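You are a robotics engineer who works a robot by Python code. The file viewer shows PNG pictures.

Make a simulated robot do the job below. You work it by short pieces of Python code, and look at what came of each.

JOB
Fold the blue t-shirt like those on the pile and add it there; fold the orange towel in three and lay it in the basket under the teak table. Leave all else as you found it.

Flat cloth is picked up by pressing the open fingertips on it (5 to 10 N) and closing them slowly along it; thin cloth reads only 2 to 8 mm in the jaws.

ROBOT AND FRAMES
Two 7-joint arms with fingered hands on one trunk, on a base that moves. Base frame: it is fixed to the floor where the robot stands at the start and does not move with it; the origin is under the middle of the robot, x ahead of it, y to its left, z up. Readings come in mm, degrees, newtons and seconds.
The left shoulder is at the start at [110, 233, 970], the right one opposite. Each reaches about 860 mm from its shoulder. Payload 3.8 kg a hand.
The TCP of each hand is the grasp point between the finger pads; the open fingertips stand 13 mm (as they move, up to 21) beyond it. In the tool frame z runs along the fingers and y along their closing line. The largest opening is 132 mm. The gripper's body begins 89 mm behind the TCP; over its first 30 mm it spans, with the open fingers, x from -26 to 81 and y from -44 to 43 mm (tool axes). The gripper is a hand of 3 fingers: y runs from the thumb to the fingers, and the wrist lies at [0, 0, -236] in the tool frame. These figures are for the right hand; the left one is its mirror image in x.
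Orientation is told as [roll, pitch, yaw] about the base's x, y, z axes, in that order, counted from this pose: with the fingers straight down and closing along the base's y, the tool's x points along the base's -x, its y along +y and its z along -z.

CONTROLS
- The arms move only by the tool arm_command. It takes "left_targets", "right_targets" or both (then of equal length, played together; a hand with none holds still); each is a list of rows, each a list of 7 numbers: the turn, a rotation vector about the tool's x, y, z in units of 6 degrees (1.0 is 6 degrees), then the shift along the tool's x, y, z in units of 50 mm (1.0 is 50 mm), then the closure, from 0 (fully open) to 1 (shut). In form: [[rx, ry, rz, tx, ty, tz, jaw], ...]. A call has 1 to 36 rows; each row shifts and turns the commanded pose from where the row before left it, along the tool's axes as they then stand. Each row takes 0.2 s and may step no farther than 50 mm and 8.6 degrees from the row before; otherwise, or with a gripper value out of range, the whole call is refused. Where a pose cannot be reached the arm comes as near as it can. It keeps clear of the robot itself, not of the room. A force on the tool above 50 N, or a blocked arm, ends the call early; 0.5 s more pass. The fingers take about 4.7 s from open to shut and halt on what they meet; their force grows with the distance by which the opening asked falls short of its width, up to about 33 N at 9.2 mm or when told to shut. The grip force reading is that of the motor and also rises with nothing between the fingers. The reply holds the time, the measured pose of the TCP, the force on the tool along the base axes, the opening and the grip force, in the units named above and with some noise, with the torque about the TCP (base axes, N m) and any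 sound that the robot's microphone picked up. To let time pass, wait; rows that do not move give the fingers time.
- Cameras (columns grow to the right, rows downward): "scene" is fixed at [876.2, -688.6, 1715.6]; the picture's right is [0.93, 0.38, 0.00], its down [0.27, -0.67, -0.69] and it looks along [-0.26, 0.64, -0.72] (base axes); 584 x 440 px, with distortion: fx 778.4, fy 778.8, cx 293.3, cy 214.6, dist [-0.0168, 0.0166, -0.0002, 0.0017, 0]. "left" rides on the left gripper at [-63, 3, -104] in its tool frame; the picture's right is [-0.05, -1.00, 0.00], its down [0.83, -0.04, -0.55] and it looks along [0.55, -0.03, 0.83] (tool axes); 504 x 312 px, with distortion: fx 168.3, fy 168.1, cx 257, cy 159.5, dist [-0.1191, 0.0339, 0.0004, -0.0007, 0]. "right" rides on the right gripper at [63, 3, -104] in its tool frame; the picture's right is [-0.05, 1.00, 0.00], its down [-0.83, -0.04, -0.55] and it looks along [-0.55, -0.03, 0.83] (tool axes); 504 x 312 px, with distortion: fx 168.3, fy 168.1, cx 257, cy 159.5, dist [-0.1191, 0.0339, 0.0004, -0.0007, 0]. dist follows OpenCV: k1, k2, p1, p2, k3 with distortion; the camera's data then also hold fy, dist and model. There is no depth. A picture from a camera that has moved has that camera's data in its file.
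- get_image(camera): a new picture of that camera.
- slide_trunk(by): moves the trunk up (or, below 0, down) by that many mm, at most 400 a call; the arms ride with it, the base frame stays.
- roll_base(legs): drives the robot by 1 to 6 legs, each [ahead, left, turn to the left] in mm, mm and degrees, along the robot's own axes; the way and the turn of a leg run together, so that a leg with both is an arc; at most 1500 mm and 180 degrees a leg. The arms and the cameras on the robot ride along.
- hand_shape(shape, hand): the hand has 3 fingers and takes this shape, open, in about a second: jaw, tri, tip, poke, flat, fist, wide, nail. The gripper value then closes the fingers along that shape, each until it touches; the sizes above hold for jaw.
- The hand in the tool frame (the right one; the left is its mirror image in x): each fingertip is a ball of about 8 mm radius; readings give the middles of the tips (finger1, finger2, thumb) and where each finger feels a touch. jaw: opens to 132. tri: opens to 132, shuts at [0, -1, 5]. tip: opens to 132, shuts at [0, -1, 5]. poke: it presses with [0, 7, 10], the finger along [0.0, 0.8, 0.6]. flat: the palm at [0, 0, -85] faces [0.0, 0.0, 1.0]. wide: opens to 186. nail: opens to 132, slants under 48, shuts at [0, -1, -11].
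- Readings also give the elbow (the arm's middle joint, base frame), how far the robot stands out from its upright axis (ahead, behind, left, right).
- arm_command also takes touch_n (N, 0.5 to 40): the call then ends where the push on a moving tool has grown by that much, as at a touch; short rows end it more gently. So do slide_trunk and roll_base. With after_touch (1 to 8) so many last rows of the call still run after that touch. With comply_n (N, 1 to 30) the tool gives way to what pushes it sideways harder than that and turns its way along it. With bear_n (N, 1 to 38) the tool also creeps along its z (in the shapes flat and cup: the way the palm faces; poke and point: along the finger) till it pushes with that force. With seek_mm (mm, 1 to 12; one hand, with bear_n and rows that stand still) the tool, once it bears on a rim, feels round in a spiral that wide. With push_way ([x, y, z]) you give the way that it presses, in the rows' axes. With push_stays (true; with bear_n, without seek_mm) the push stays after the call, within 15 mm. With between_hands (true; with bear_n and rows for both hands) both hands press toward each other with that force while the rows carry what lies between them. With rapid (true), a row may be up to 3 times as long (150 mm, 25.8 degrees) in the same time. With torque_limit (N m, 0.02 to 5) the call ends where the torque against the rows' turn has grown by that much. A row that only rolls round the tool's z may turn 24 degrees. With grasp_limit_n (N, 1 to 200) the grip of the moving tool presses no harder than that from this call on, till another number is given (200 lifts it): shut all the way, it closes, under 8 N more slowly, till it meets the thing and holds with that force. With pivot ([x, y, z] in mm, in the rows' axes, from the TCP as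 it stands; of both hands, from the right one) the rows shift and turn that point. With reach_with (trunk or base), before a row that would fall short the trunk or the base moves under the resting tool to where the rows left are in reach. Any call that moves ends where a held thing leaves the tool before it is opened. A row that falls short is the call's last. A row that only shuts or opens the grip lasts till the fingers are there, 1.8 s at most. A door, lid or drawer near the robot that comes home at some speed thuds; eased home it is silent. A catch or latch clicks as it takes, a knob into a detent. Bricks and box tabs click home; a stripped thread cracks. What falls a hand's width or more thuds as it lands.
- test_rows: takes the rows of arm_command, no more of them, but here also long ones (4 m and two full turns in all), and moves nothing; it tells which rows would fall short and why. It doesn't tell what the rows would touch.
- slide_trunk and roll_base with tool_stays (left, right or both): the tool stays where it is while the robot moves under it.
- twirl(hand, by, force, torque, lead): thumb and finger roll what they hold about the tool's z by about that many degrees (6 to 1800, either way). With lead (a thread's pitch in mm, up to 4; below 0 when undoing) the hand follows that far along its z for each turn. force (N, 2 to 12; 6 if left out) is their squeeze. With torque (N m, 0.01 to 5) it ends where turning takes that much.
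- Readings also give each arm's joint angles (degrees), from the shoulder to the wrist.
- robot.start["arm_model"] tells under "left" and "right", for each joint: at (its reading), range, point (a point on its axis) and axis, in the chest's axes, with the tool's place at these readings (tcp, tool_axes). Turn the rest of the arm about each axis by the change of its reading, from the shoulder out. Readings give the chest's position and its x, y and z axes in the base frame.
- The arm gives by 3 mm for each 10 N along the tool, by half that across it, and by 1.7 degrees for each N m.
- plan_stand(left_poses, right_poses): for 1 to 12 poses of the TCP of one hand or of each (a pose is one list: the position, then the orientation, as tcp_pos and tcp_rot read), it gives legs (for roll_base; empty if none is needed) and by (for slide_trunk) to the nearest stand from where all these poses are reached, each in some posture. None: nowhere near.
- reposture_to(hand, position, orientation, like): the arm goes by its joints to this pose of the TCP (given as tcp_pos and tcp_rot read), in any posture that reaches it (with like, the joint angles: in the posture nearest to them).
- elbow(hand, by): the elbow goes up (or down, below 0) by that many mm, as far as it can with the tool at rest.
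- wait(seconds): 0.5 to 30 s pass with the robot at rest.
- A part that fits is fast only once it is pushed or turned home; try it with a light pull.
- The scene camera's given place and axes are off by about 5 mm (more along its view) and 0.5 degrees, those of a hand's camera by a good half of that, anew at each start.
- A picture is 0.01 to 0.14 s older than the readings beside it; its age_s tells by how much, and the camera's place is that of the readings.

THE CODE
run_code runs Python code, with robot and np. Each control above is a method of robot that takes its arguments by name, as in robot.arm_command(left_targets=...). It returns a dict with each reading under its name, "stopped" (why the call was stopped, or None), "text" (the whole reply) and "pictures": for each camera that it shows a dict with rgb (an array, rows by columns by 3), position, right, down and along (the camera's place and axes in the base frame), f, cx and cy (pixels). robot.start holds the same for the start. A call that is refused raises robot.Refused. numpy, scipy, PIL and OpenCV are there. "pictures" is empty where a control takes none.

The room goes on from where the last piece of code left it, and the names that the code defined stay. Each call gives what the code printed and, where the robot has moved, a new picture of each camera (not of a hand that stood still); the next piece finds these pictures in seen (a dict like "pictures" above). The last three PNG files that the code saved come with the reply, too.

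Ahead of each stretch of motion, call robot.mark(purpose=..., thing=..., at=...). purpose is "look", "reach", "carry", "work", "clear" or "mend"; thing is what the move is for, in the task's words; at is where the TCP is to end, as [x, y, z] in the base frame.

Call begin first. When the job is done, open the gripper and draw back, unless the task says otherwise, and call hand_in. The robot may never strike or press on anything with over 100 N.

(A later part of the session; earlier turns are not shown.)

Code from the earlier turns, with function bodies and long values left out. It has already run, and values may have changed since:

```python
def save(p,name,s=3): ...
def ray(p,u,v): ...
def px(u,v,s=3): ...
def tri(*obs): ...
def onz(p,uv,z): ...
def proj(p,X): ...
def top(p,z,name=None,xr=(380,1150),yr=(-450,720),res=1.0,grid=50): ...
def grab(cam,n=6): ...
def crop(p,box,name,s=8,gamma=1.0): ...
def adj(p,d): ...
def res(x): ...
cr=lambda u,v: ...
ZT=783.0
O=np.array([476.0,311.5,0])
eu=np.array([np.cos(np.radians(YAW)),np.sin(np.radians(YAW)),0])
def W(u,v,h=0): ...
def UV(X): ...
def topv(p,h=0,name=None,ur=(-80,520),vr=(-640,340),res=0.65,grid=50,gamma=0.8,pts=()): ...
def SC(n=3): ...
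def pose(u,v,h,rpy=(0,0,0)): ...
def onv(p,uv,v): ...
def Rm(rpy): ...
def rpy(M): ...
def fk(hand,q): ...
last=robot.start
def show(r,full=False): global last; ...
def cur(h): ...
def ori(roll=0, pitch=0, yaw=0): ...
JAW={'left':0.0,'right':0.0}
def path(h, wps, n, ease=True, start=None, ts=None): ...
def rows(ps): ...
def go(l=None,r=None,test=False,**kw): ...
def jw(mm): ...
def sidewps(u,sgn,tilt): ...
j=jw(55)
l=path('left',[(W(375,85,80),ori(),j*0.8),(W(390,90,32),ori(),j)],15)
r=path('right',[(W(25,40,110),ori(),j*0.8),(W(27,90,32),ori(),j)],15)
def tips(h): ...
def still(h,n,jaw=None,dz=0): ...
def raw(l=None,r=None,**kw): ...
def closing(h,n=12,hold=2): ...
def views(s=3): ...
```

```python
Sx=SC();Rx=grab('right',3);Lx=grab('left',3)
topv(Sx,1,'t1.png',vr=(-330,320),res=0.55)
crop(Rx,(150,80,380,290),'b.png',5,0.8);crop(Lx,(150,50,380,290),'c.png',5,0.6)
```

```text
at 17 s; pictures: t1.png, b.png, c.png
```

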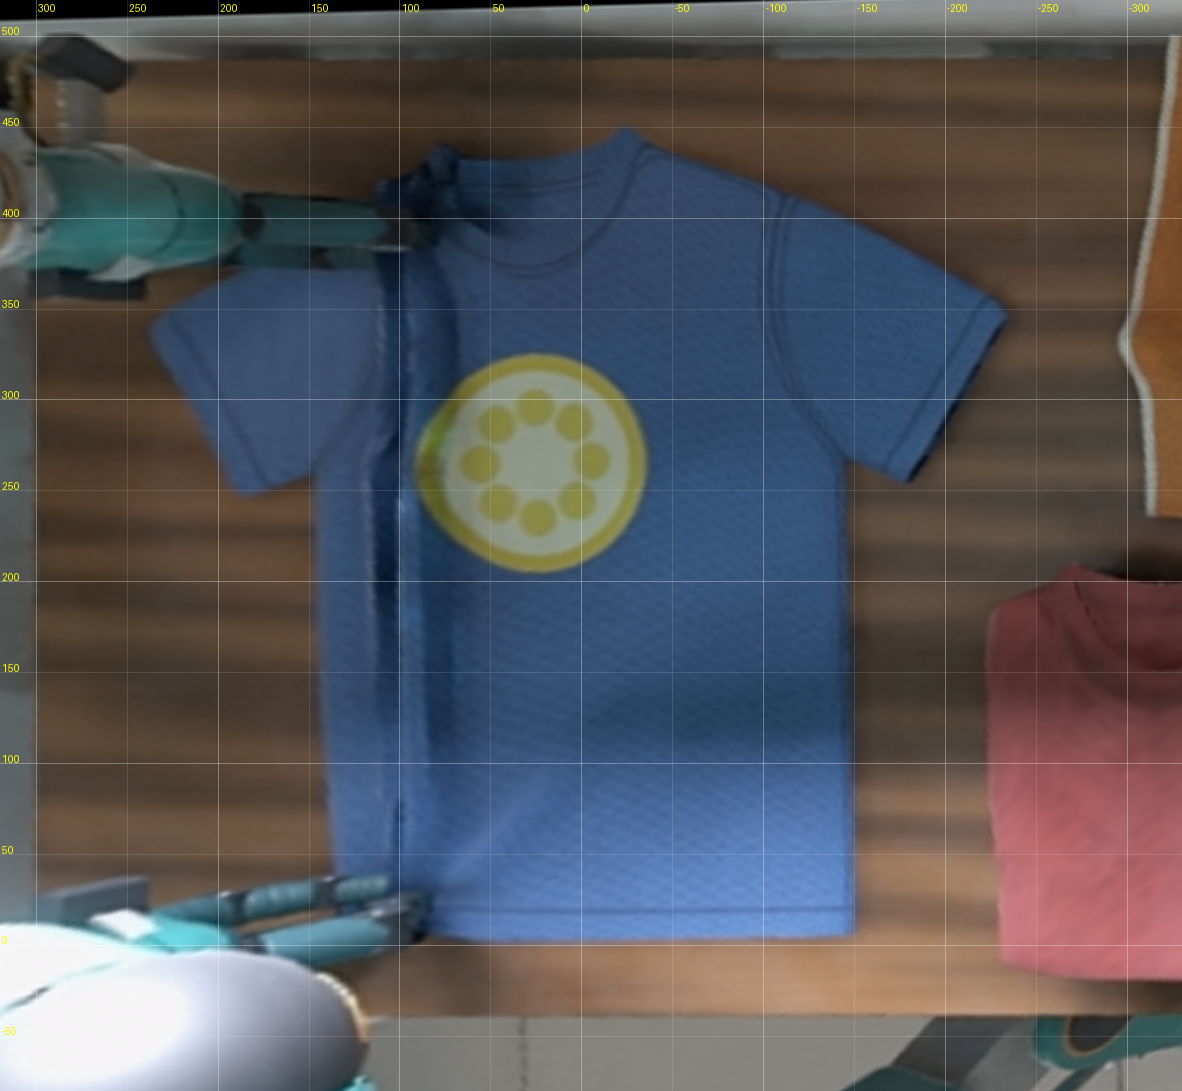

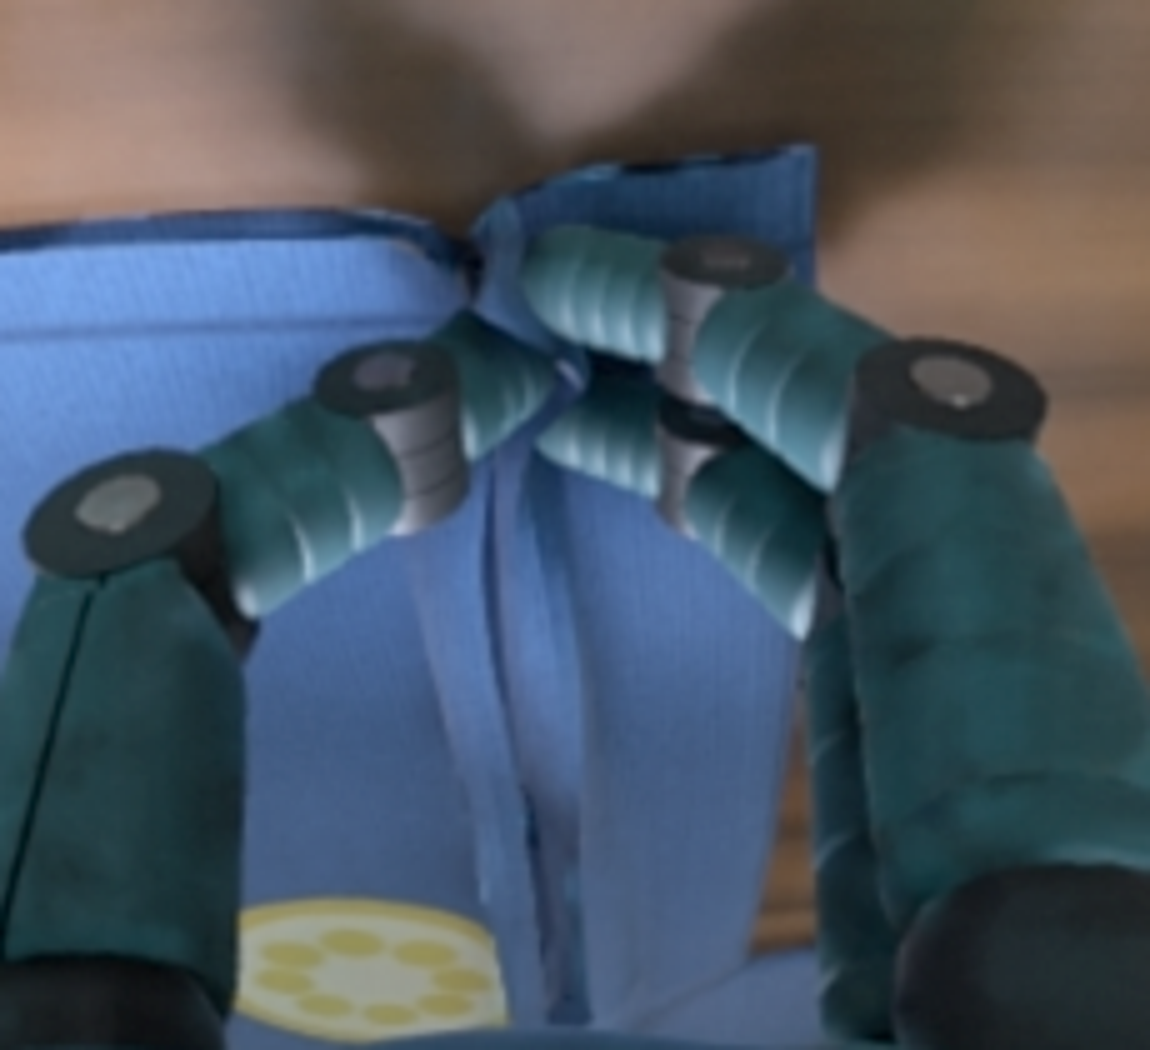

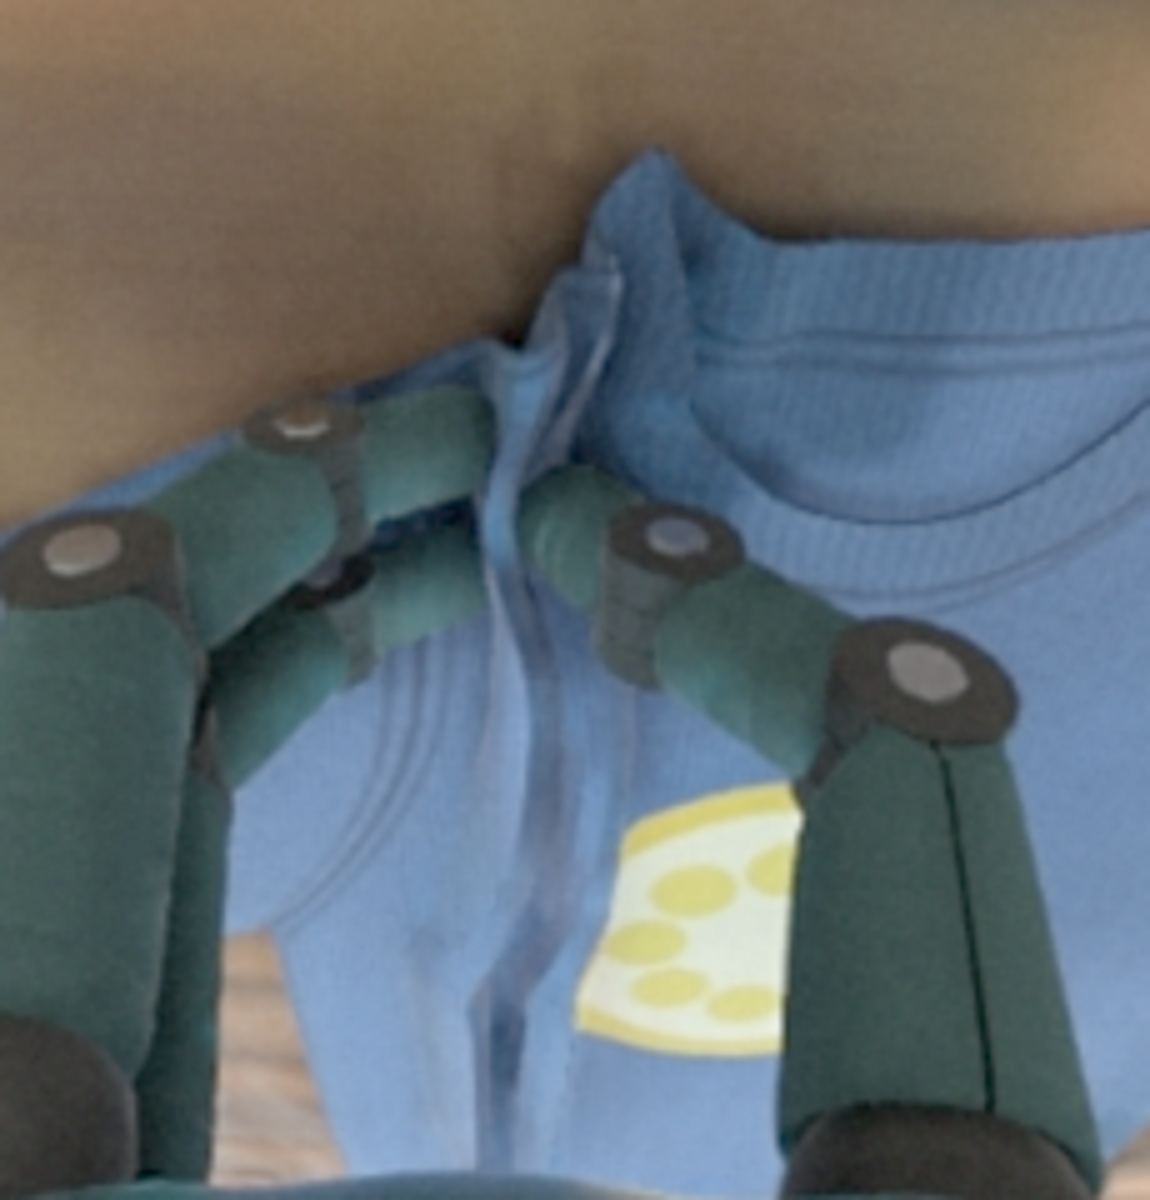

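```python
HO={'left':-6.0,'right':0.0}
robot.mark(purpose='work',thing='blue t-shirt',at=list(W(393,-62,166)))
def lift(h,u,v0,sgn,pts,n,tilts):
    return path(h,[(W(u,v0-sgn*d,z+HO[h]),ori(roll=-sgn*t),1) for (d,z),t in zip(pts,tilts)],n)
pts=[(12,36),(70,98),(152,172)];tl=[2,9,18]
l=lift('left',393,90,1,pts,15,tl);r=lift('right',28,90,1,pts,15,tl)
x=go(l,r)
Sx=SC();Rx=grab('right',3);Lx=grab('left',3)
crop(Sx,(230,20,584,310),'a.png',4,0.7);crop(Rx,(80,0,430,300),'b.png',4,0.7);crop(Lx,(80,0,430,300),'c.png',4,0.6)
```

```text
t 20.7 stopped None
left uvh [393.6 -61.9 162.9] rot [-18.2   0.1   5.9] F [-0.3, 0.5, -0.9] w 11.0 gf 32.5 q [106.6, 62.7, -52.1, 76.6, -83.2, 92.4, -29.1] elb [224.1 239.6 296. ]
right uvh [ 29.1 -61.6 169.3] rot [-18.   -0.1   6.1] F [0.4, 0.2, -0.2] w 7.0 gf 32.4 q [144.1, 21.1, -75.9, 107.7, 115.1, -100.0, 5.5] elb [  30.4 -286.1  422.9]
left_fingertips: [[-11.2, 9.4, 4.0], [11.7, 9.3, 3.1], [-0.7, -9.0, 1.3]] | right_fingertips: [[11.8, 6.4, 3.1], [-12.3, 7.0, 3.0], [0.0, -5.1, 0.9]] | left joints allow a turn about the tool's z of: [140.0, -200.0] | right joints allow a turn about the tool's z of: [180.0, -180.0] | trunk travel left (down, up): [-357.0, 124.0] | robot x, y, heading: [219.3, 267.8, -15.0] | chest position: [259.6, 257.7, 1056.3]
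at 21 s; pictures: scene, right, left, a.png, b.png, c.png
```

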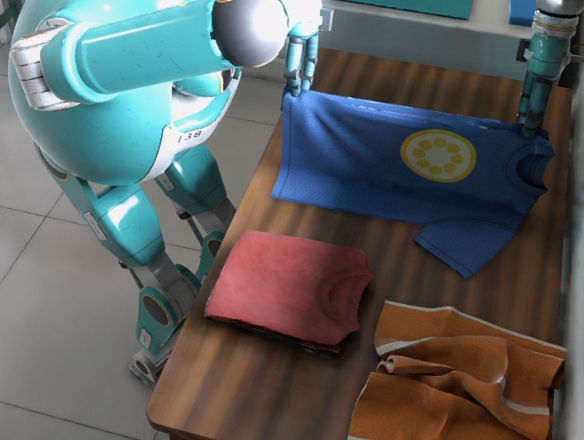

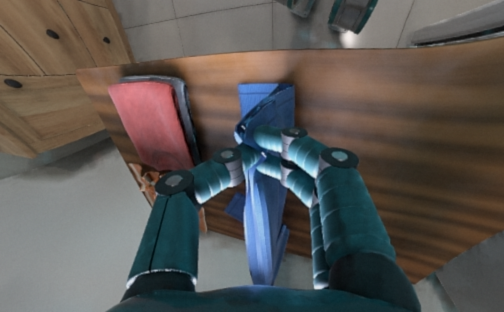

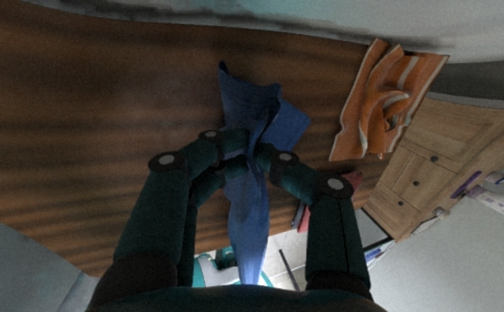

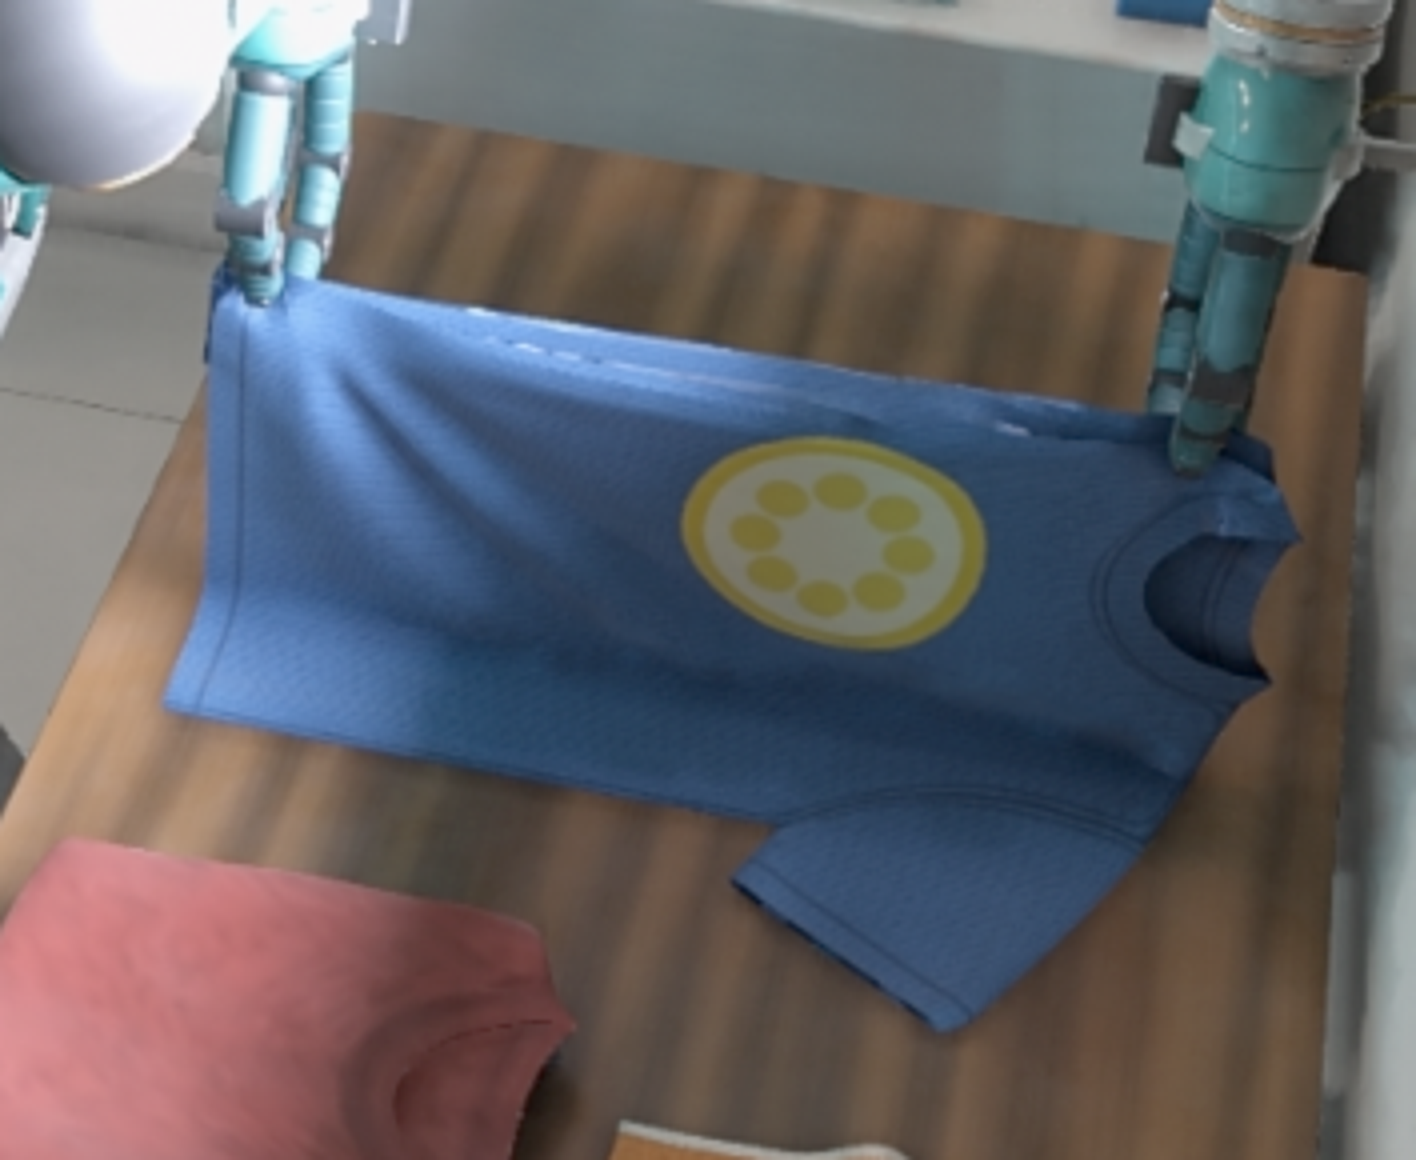

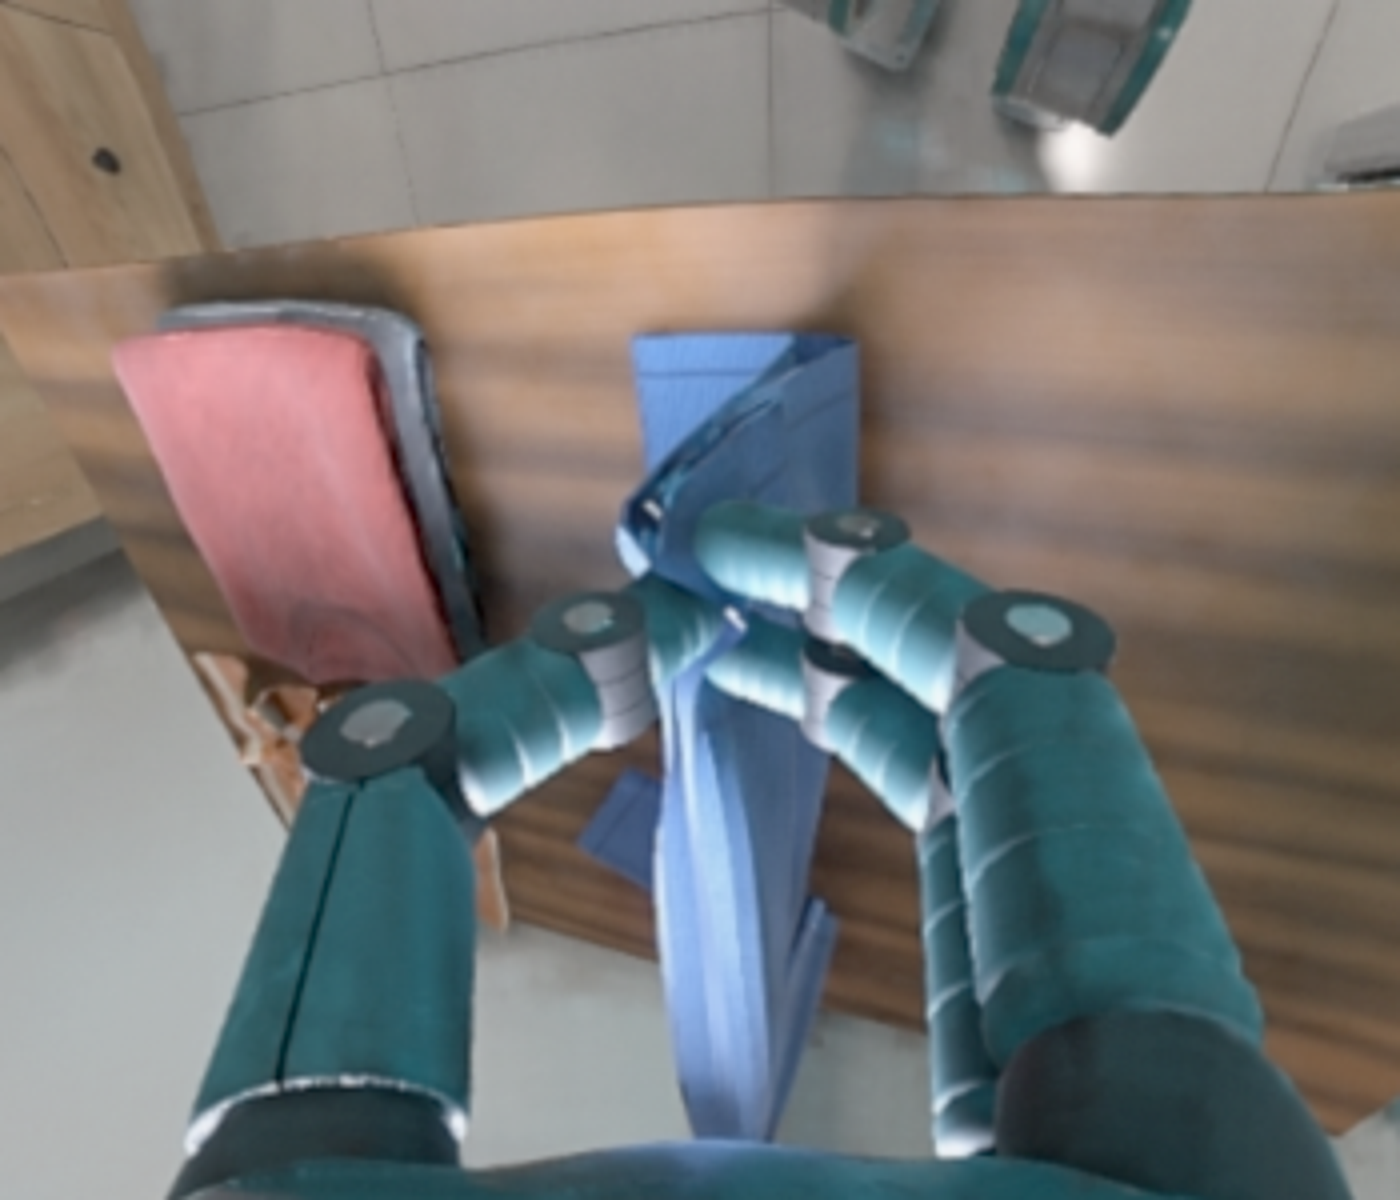

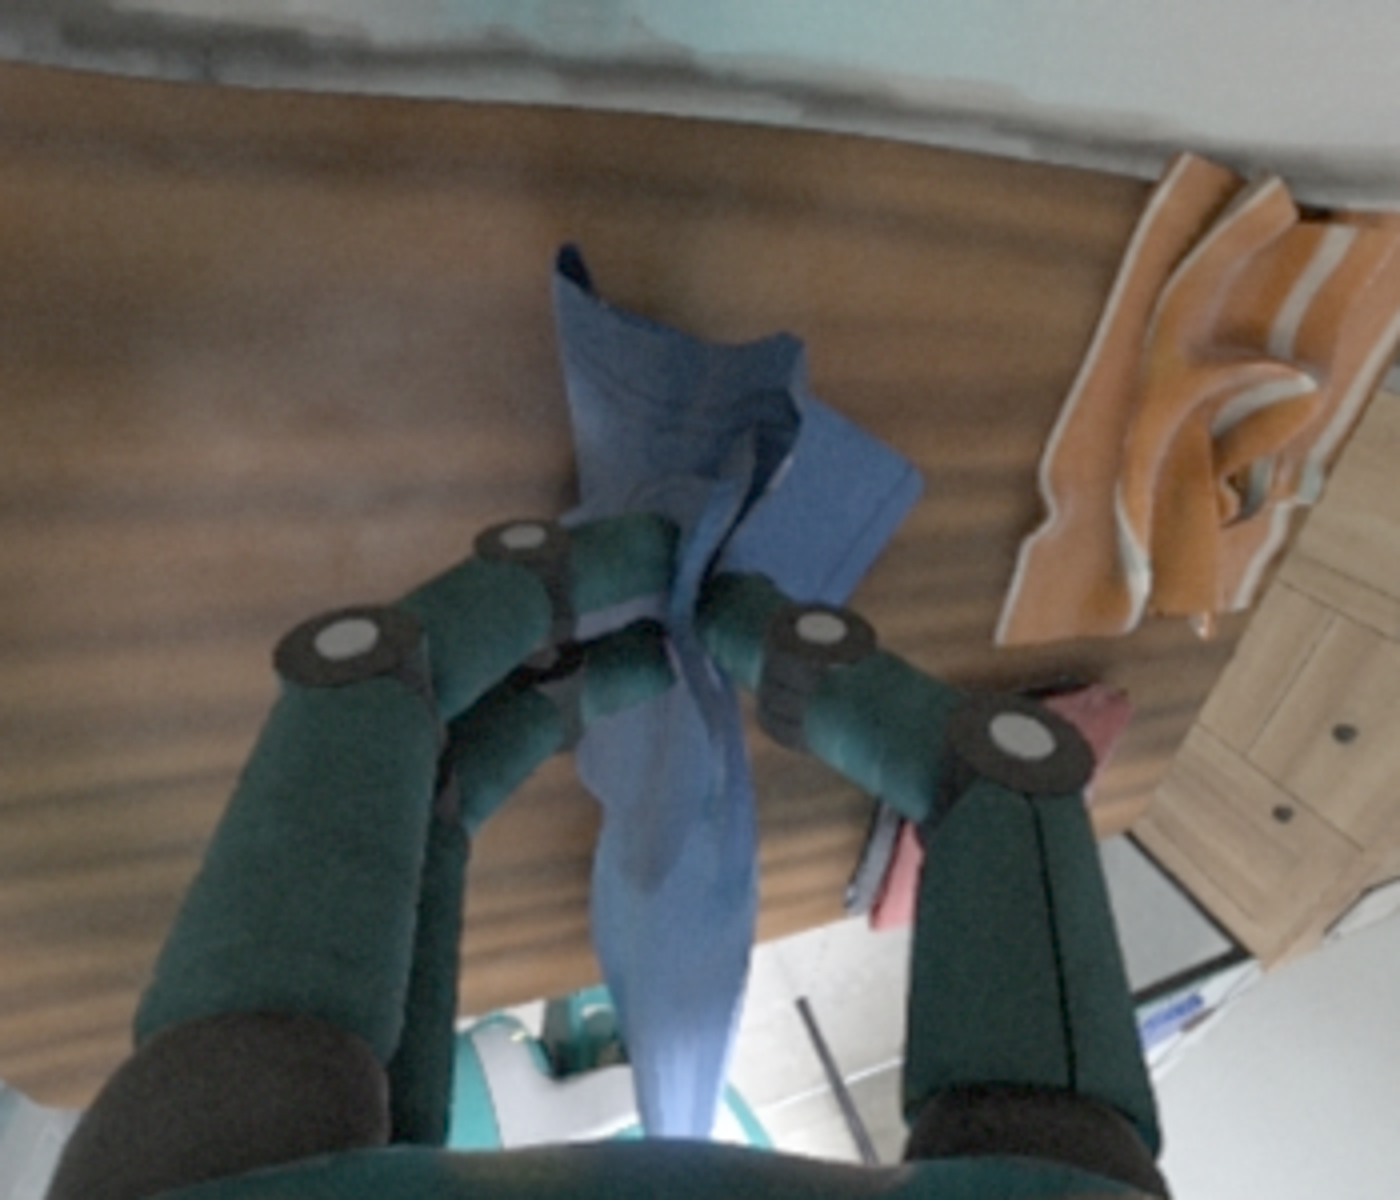

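```python
def onu(p,uv,u):
    o,d=ray(p,*uv);t=(u-(o-O)@eu)/(d@eu);return UV(o+t*d)
def onh(p,uv,h): return UV(onz(p,uv,ZT+h))
c4=lambda u,v:(80+(u+.5)/4-.5,(v+.5)/4-.5)
for u in(248,335):print('R',onu(Rx,c4(820,900),u),onu(Rx,c4(835,920),u),'L',onu(Lx,c4(560,520),u),onu(Lx,c4(580,760),u))
print('flap corner',[onu(Rx,c4(858,342),u) for u in(-5,0,5,10)])
```

```text
R [248.  -48.4  72.3] [248.  -39.6  81.2] L [ 248.   -75.4 -212. ] [248.  -49.9  44.4]
R [335.  -55.2  12.1] [335.  -43.7  23.8] L [335.  -55.2 -14.8] [335.  -40.3 134.7]
flap corner [array([ -5. , -45.7,  98.7]), array([ -0. , -49.1,  69.8]), array([  5. , -52.4,  40.9]), array([ 10. , -55.8,  12. ])]
at 21 s; pictures: none, as the robot has not moved
```

```python
robot.mark(purpose='work',thing='blue t-shirt',at=list(W(393,112,15)))
def sweep(h,u,sgn,pts,tilts,n):
    return path(h,[(W(u,v,z+HO[h]),ori(roll=-sgn*t),1) for (v,z),t in zip(pts,tilts)],n)
pts=[(-36,164),(-8,143),(15,115),(35,88),(50,72),(72,60),(92,44),(106,29),(112,22)]
tl=[19,20,21,22,23,24,25,25,25]
x=go(sweep('left',393,1,pts,tl,20),sweep('right',28,1,pts,tl,20))
Sx=SC();Rx=grab('right',3);Lx=grab('left',3)
topv(Sx,1,'t1.png',vr=(-330,320),res=0.55);crop(Rx,(80,0,430,300),'b.png',4,0.7);crop(Lx,(80,0,430,300),'c.png',4,0.6)
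```

```text
t 24.7 stopped None
left uvh [393.3  68.3  56.9] rot [-23.6   0.3   6.1] F [-0.3, 0.0, -0.5] w 10.7 gf 33.2 q [81.0, 81.1, -46.3, 87.6, -75.4, 75.6, -44.3] elb [170.2 360.8 260. ]
right uvh [27.5 56.5 67.6] rot [-23.4   0.1   5.9] F [0.5, 0.0, -0.1] w 7.0 gf 33.4 q [143.1, -7.5, -84.5, 82.3, 109.4, -97.4, 5.5] elb [  27.6 -139.1  357.8]
left_fingertips: [[-11.2, 9.4, 4.0], [11.7, 9.3, 3.1], [-0.7, -9.0, 1.3]] | right_fingertips: [[11.8, 6.4, 3.1], [-12.3, 7.0, 3.0], [0.0, -5.1, 0.9]] | right hand out of reach, approached as far as the arm can: row 14 (row 14: the arm would meet the other arm; short by 12.0 mm and 0.0 degrees) | left joints allow a turn about the tool's z of: [130.0, -190.0] | right joints allow a turn about the tool's z of: [180.0, -180.0] | trunk travel left (down, up): [-357.0, 124.0] | robot x, y, heading: [219.3, 267.8, -15.0] | chest position: [259.5, 257.7, 1056.8]
at 25 s; pictures: scene, right, left, t1.png, b.png, c.png
```

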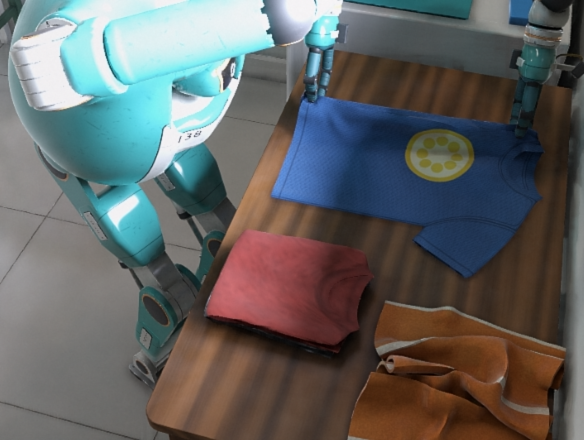

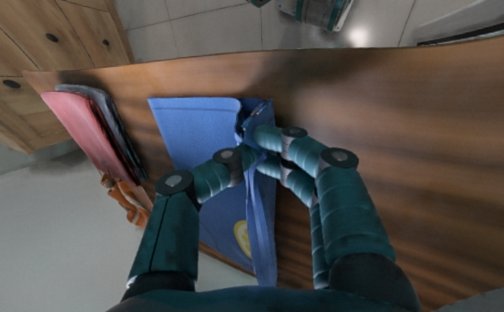

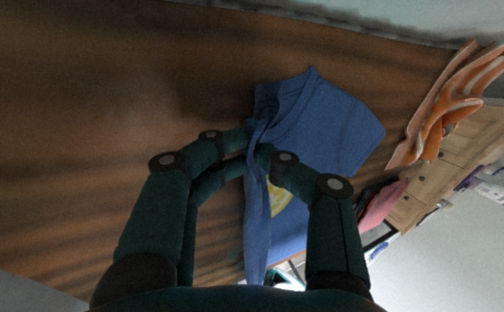

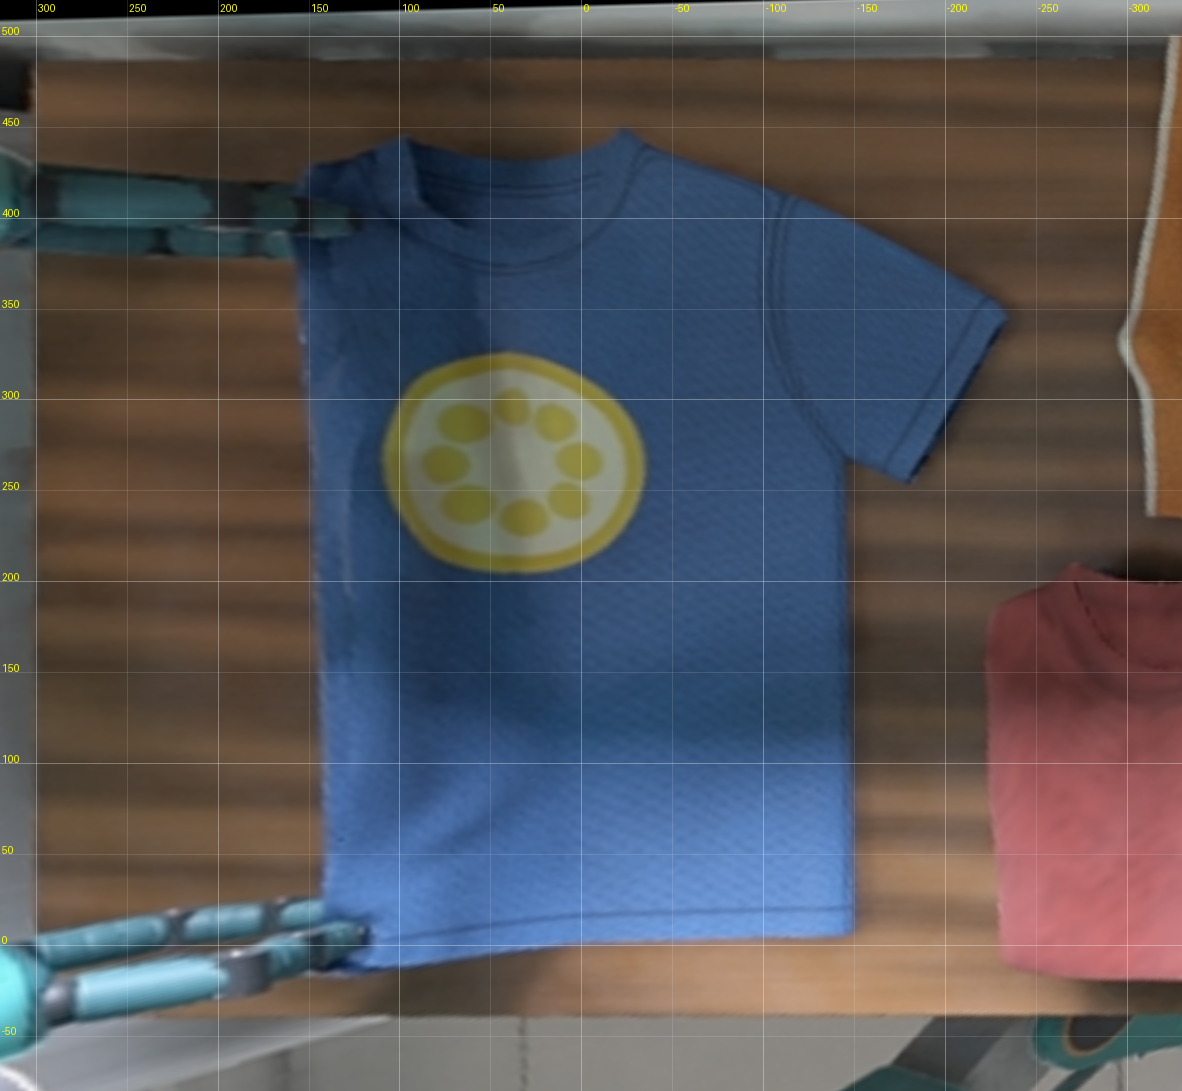

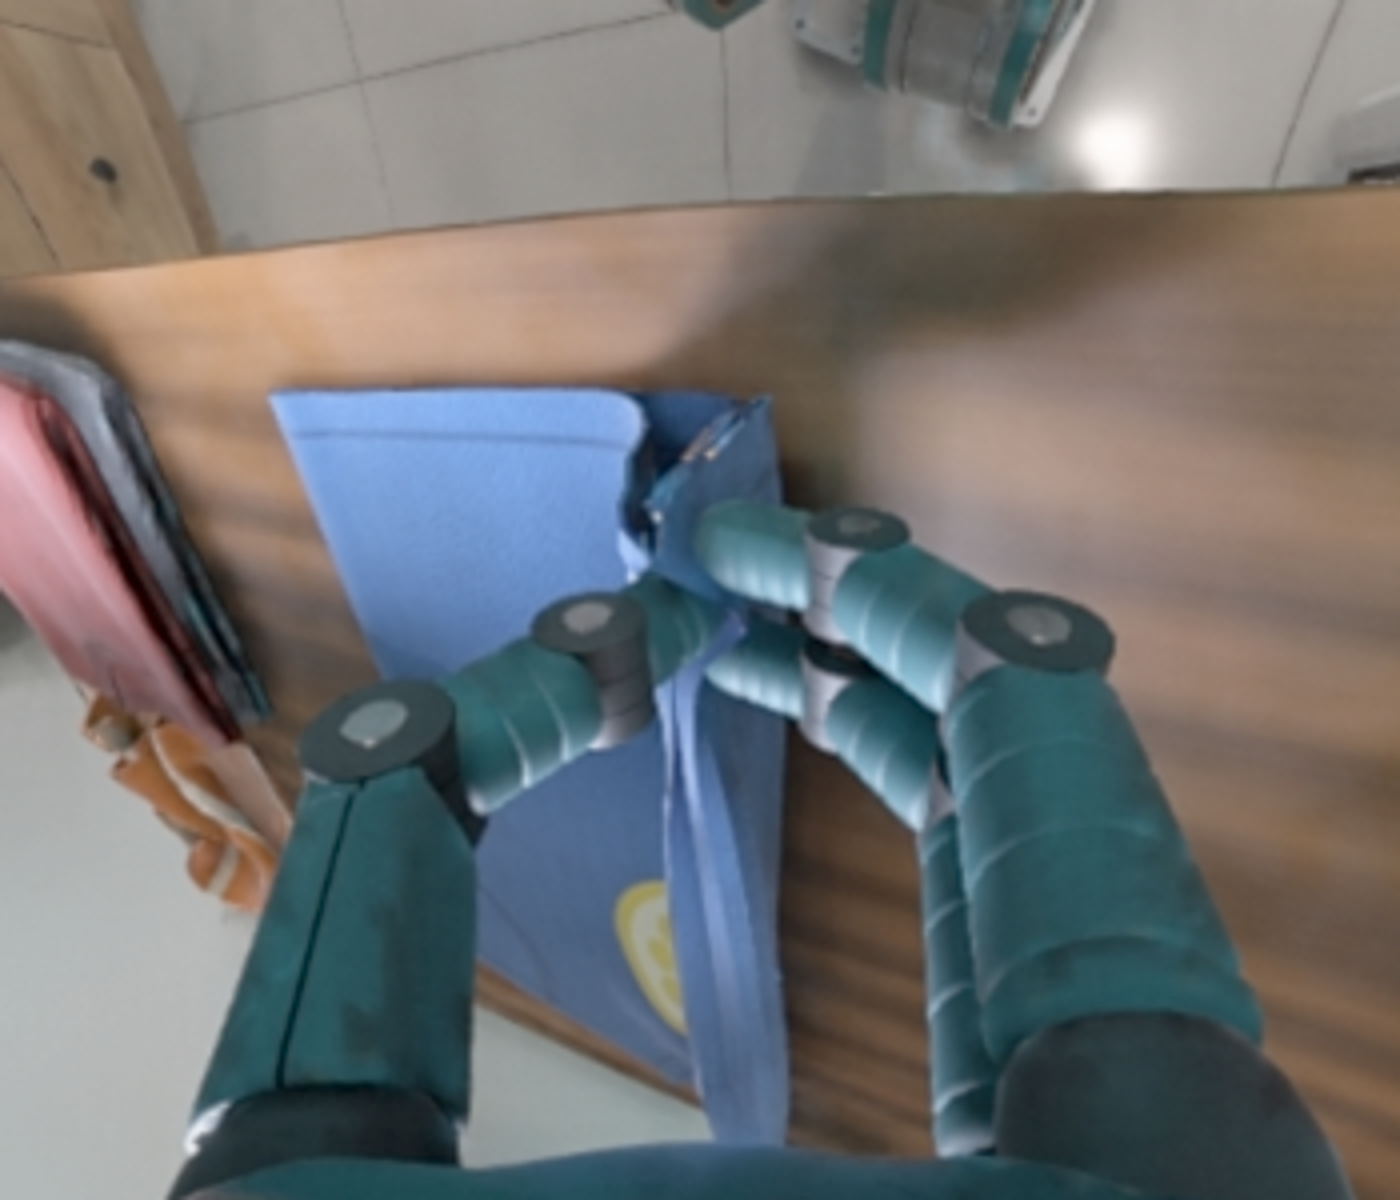

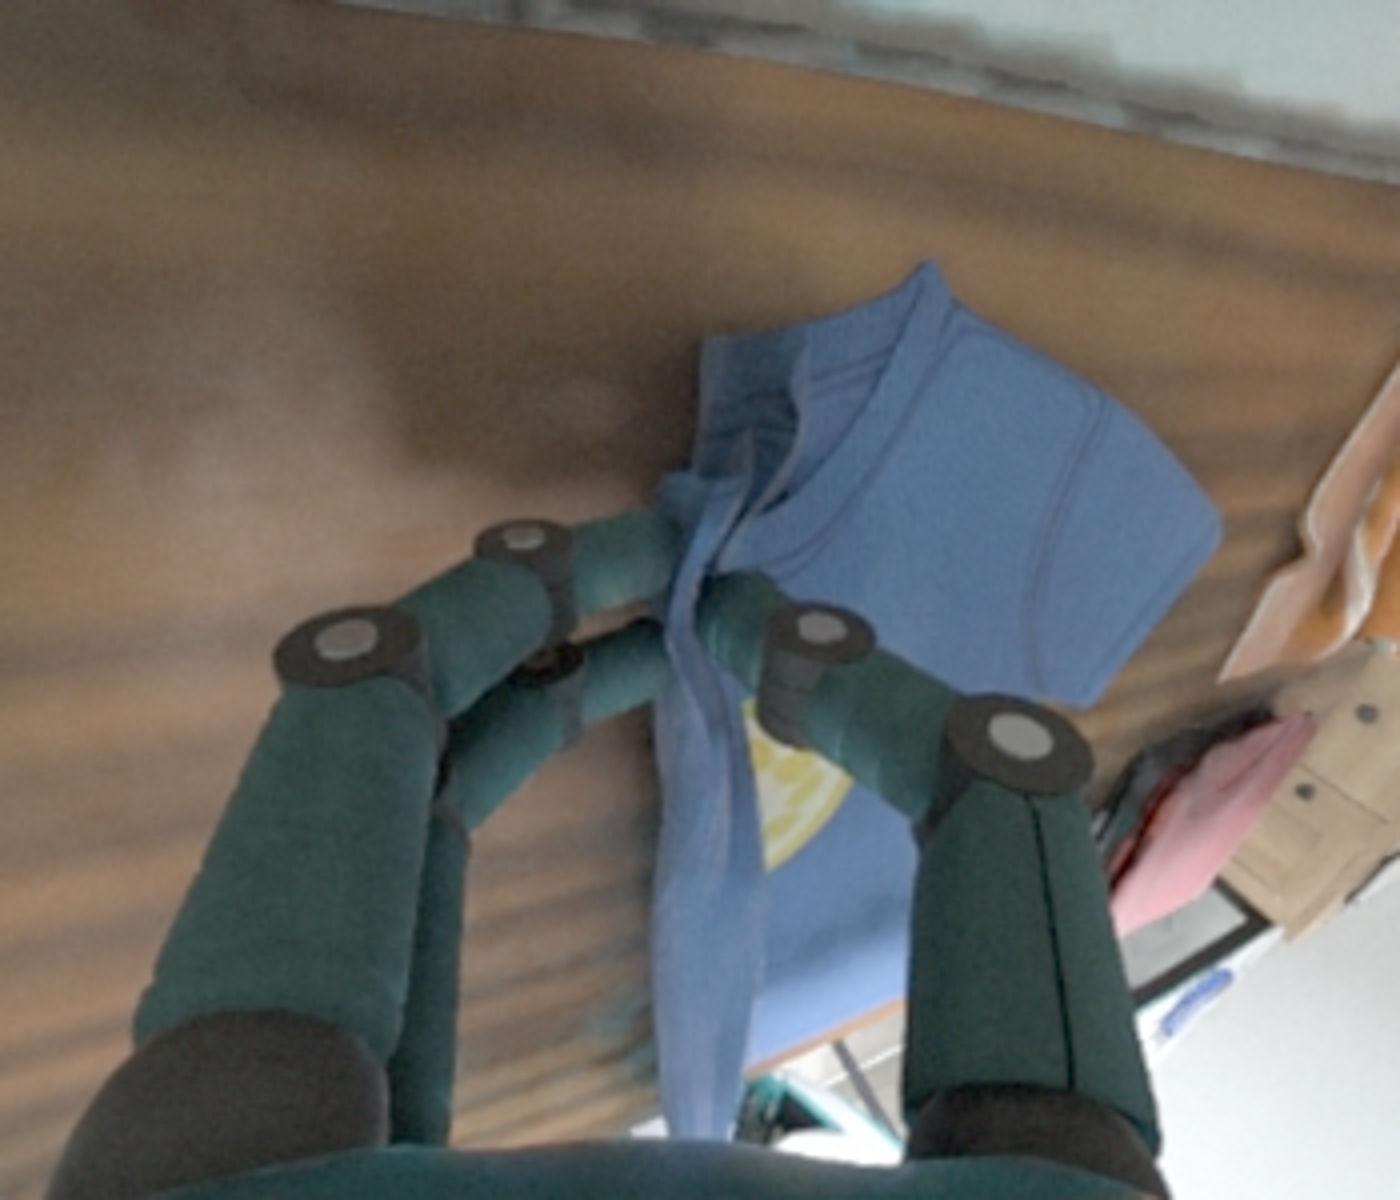

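```python
import io,contextlib
def ok(l=None,r=None):
    a={}
    if l is not None:a['left_targets']=rows(l)
    if r is not None:a['right_targets']=rows(r)
    t=robot.test_rows(**a)['text']
    g=t.startswith('every row is in reach')
    if not g:print(t)
    return g
l=sweep('left',393,1,[(80,59),(95,44),(106,29),(112,22)],[24,24,24,24],9)
for te in(12,8,4,0):
    r=sweep('right',28,1,[(76,60),(94,44),(106,29),(112,20)],[te+7,te+3,te+1,te],9)
    if ok(l,r):
        print('tilt',te);x=go(l,r);break
Sx=SC();Rx=grab('right',3);Lx=grab('left',3)
topv(Sx,1,'t1.png',vr=(-330,320),res=0.55);crop(Rx,(80,0,430,300),'b.png',4,0.7);crop(Lx,(80,0,430,300),'c.png',4,0.6)
```

```text
tilt 12
t 27.1 stopped None
left uvh [393.  111.9  15.7] rot [-24.    0.2   5.6] F [-0.7, -0.1, -0.3] w 10.7 gf 32.9 q [72.9, 84.6, -45.6, 86.6, -72.5, 70.6, -52.5] elb [152.5 383.8 254. ]
right uvh [ 27.2 112.3  20. ] rot [-12.2   0.    5.9] F [0.6, -0.1, 0.5] w 7.0 gf 33.8 q [139.0, -11.6, -85.8, 78.8, 104.1, -86.0, 5.7] elb [  28.1 -127.   327.9]
left_fingertips: [[-11.2, 9.4, 4.0], [11.7, 9.3, 3.1], [-0.7, -9.0, 1.3]] | right_fingertips: [[11.8, 6.4, 3.1], [-12.3, 7.0, 3.0], [0.0, -5.1, 0.9]] | left joints allow a turn about the tool's z of: [120.0, -230.0] | right joints allow a turn about the tool's z of: [180.0, -180.0] | trunk travel left (down, up): [-357.0, 124.0] | robot x, y, heading: [219.3, 267.7, -15.0] | chest position: [259.7, 257.6, 1055.6]
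at 27 s; pictures: scene, right, left, t1.png, b.png, c.png
```

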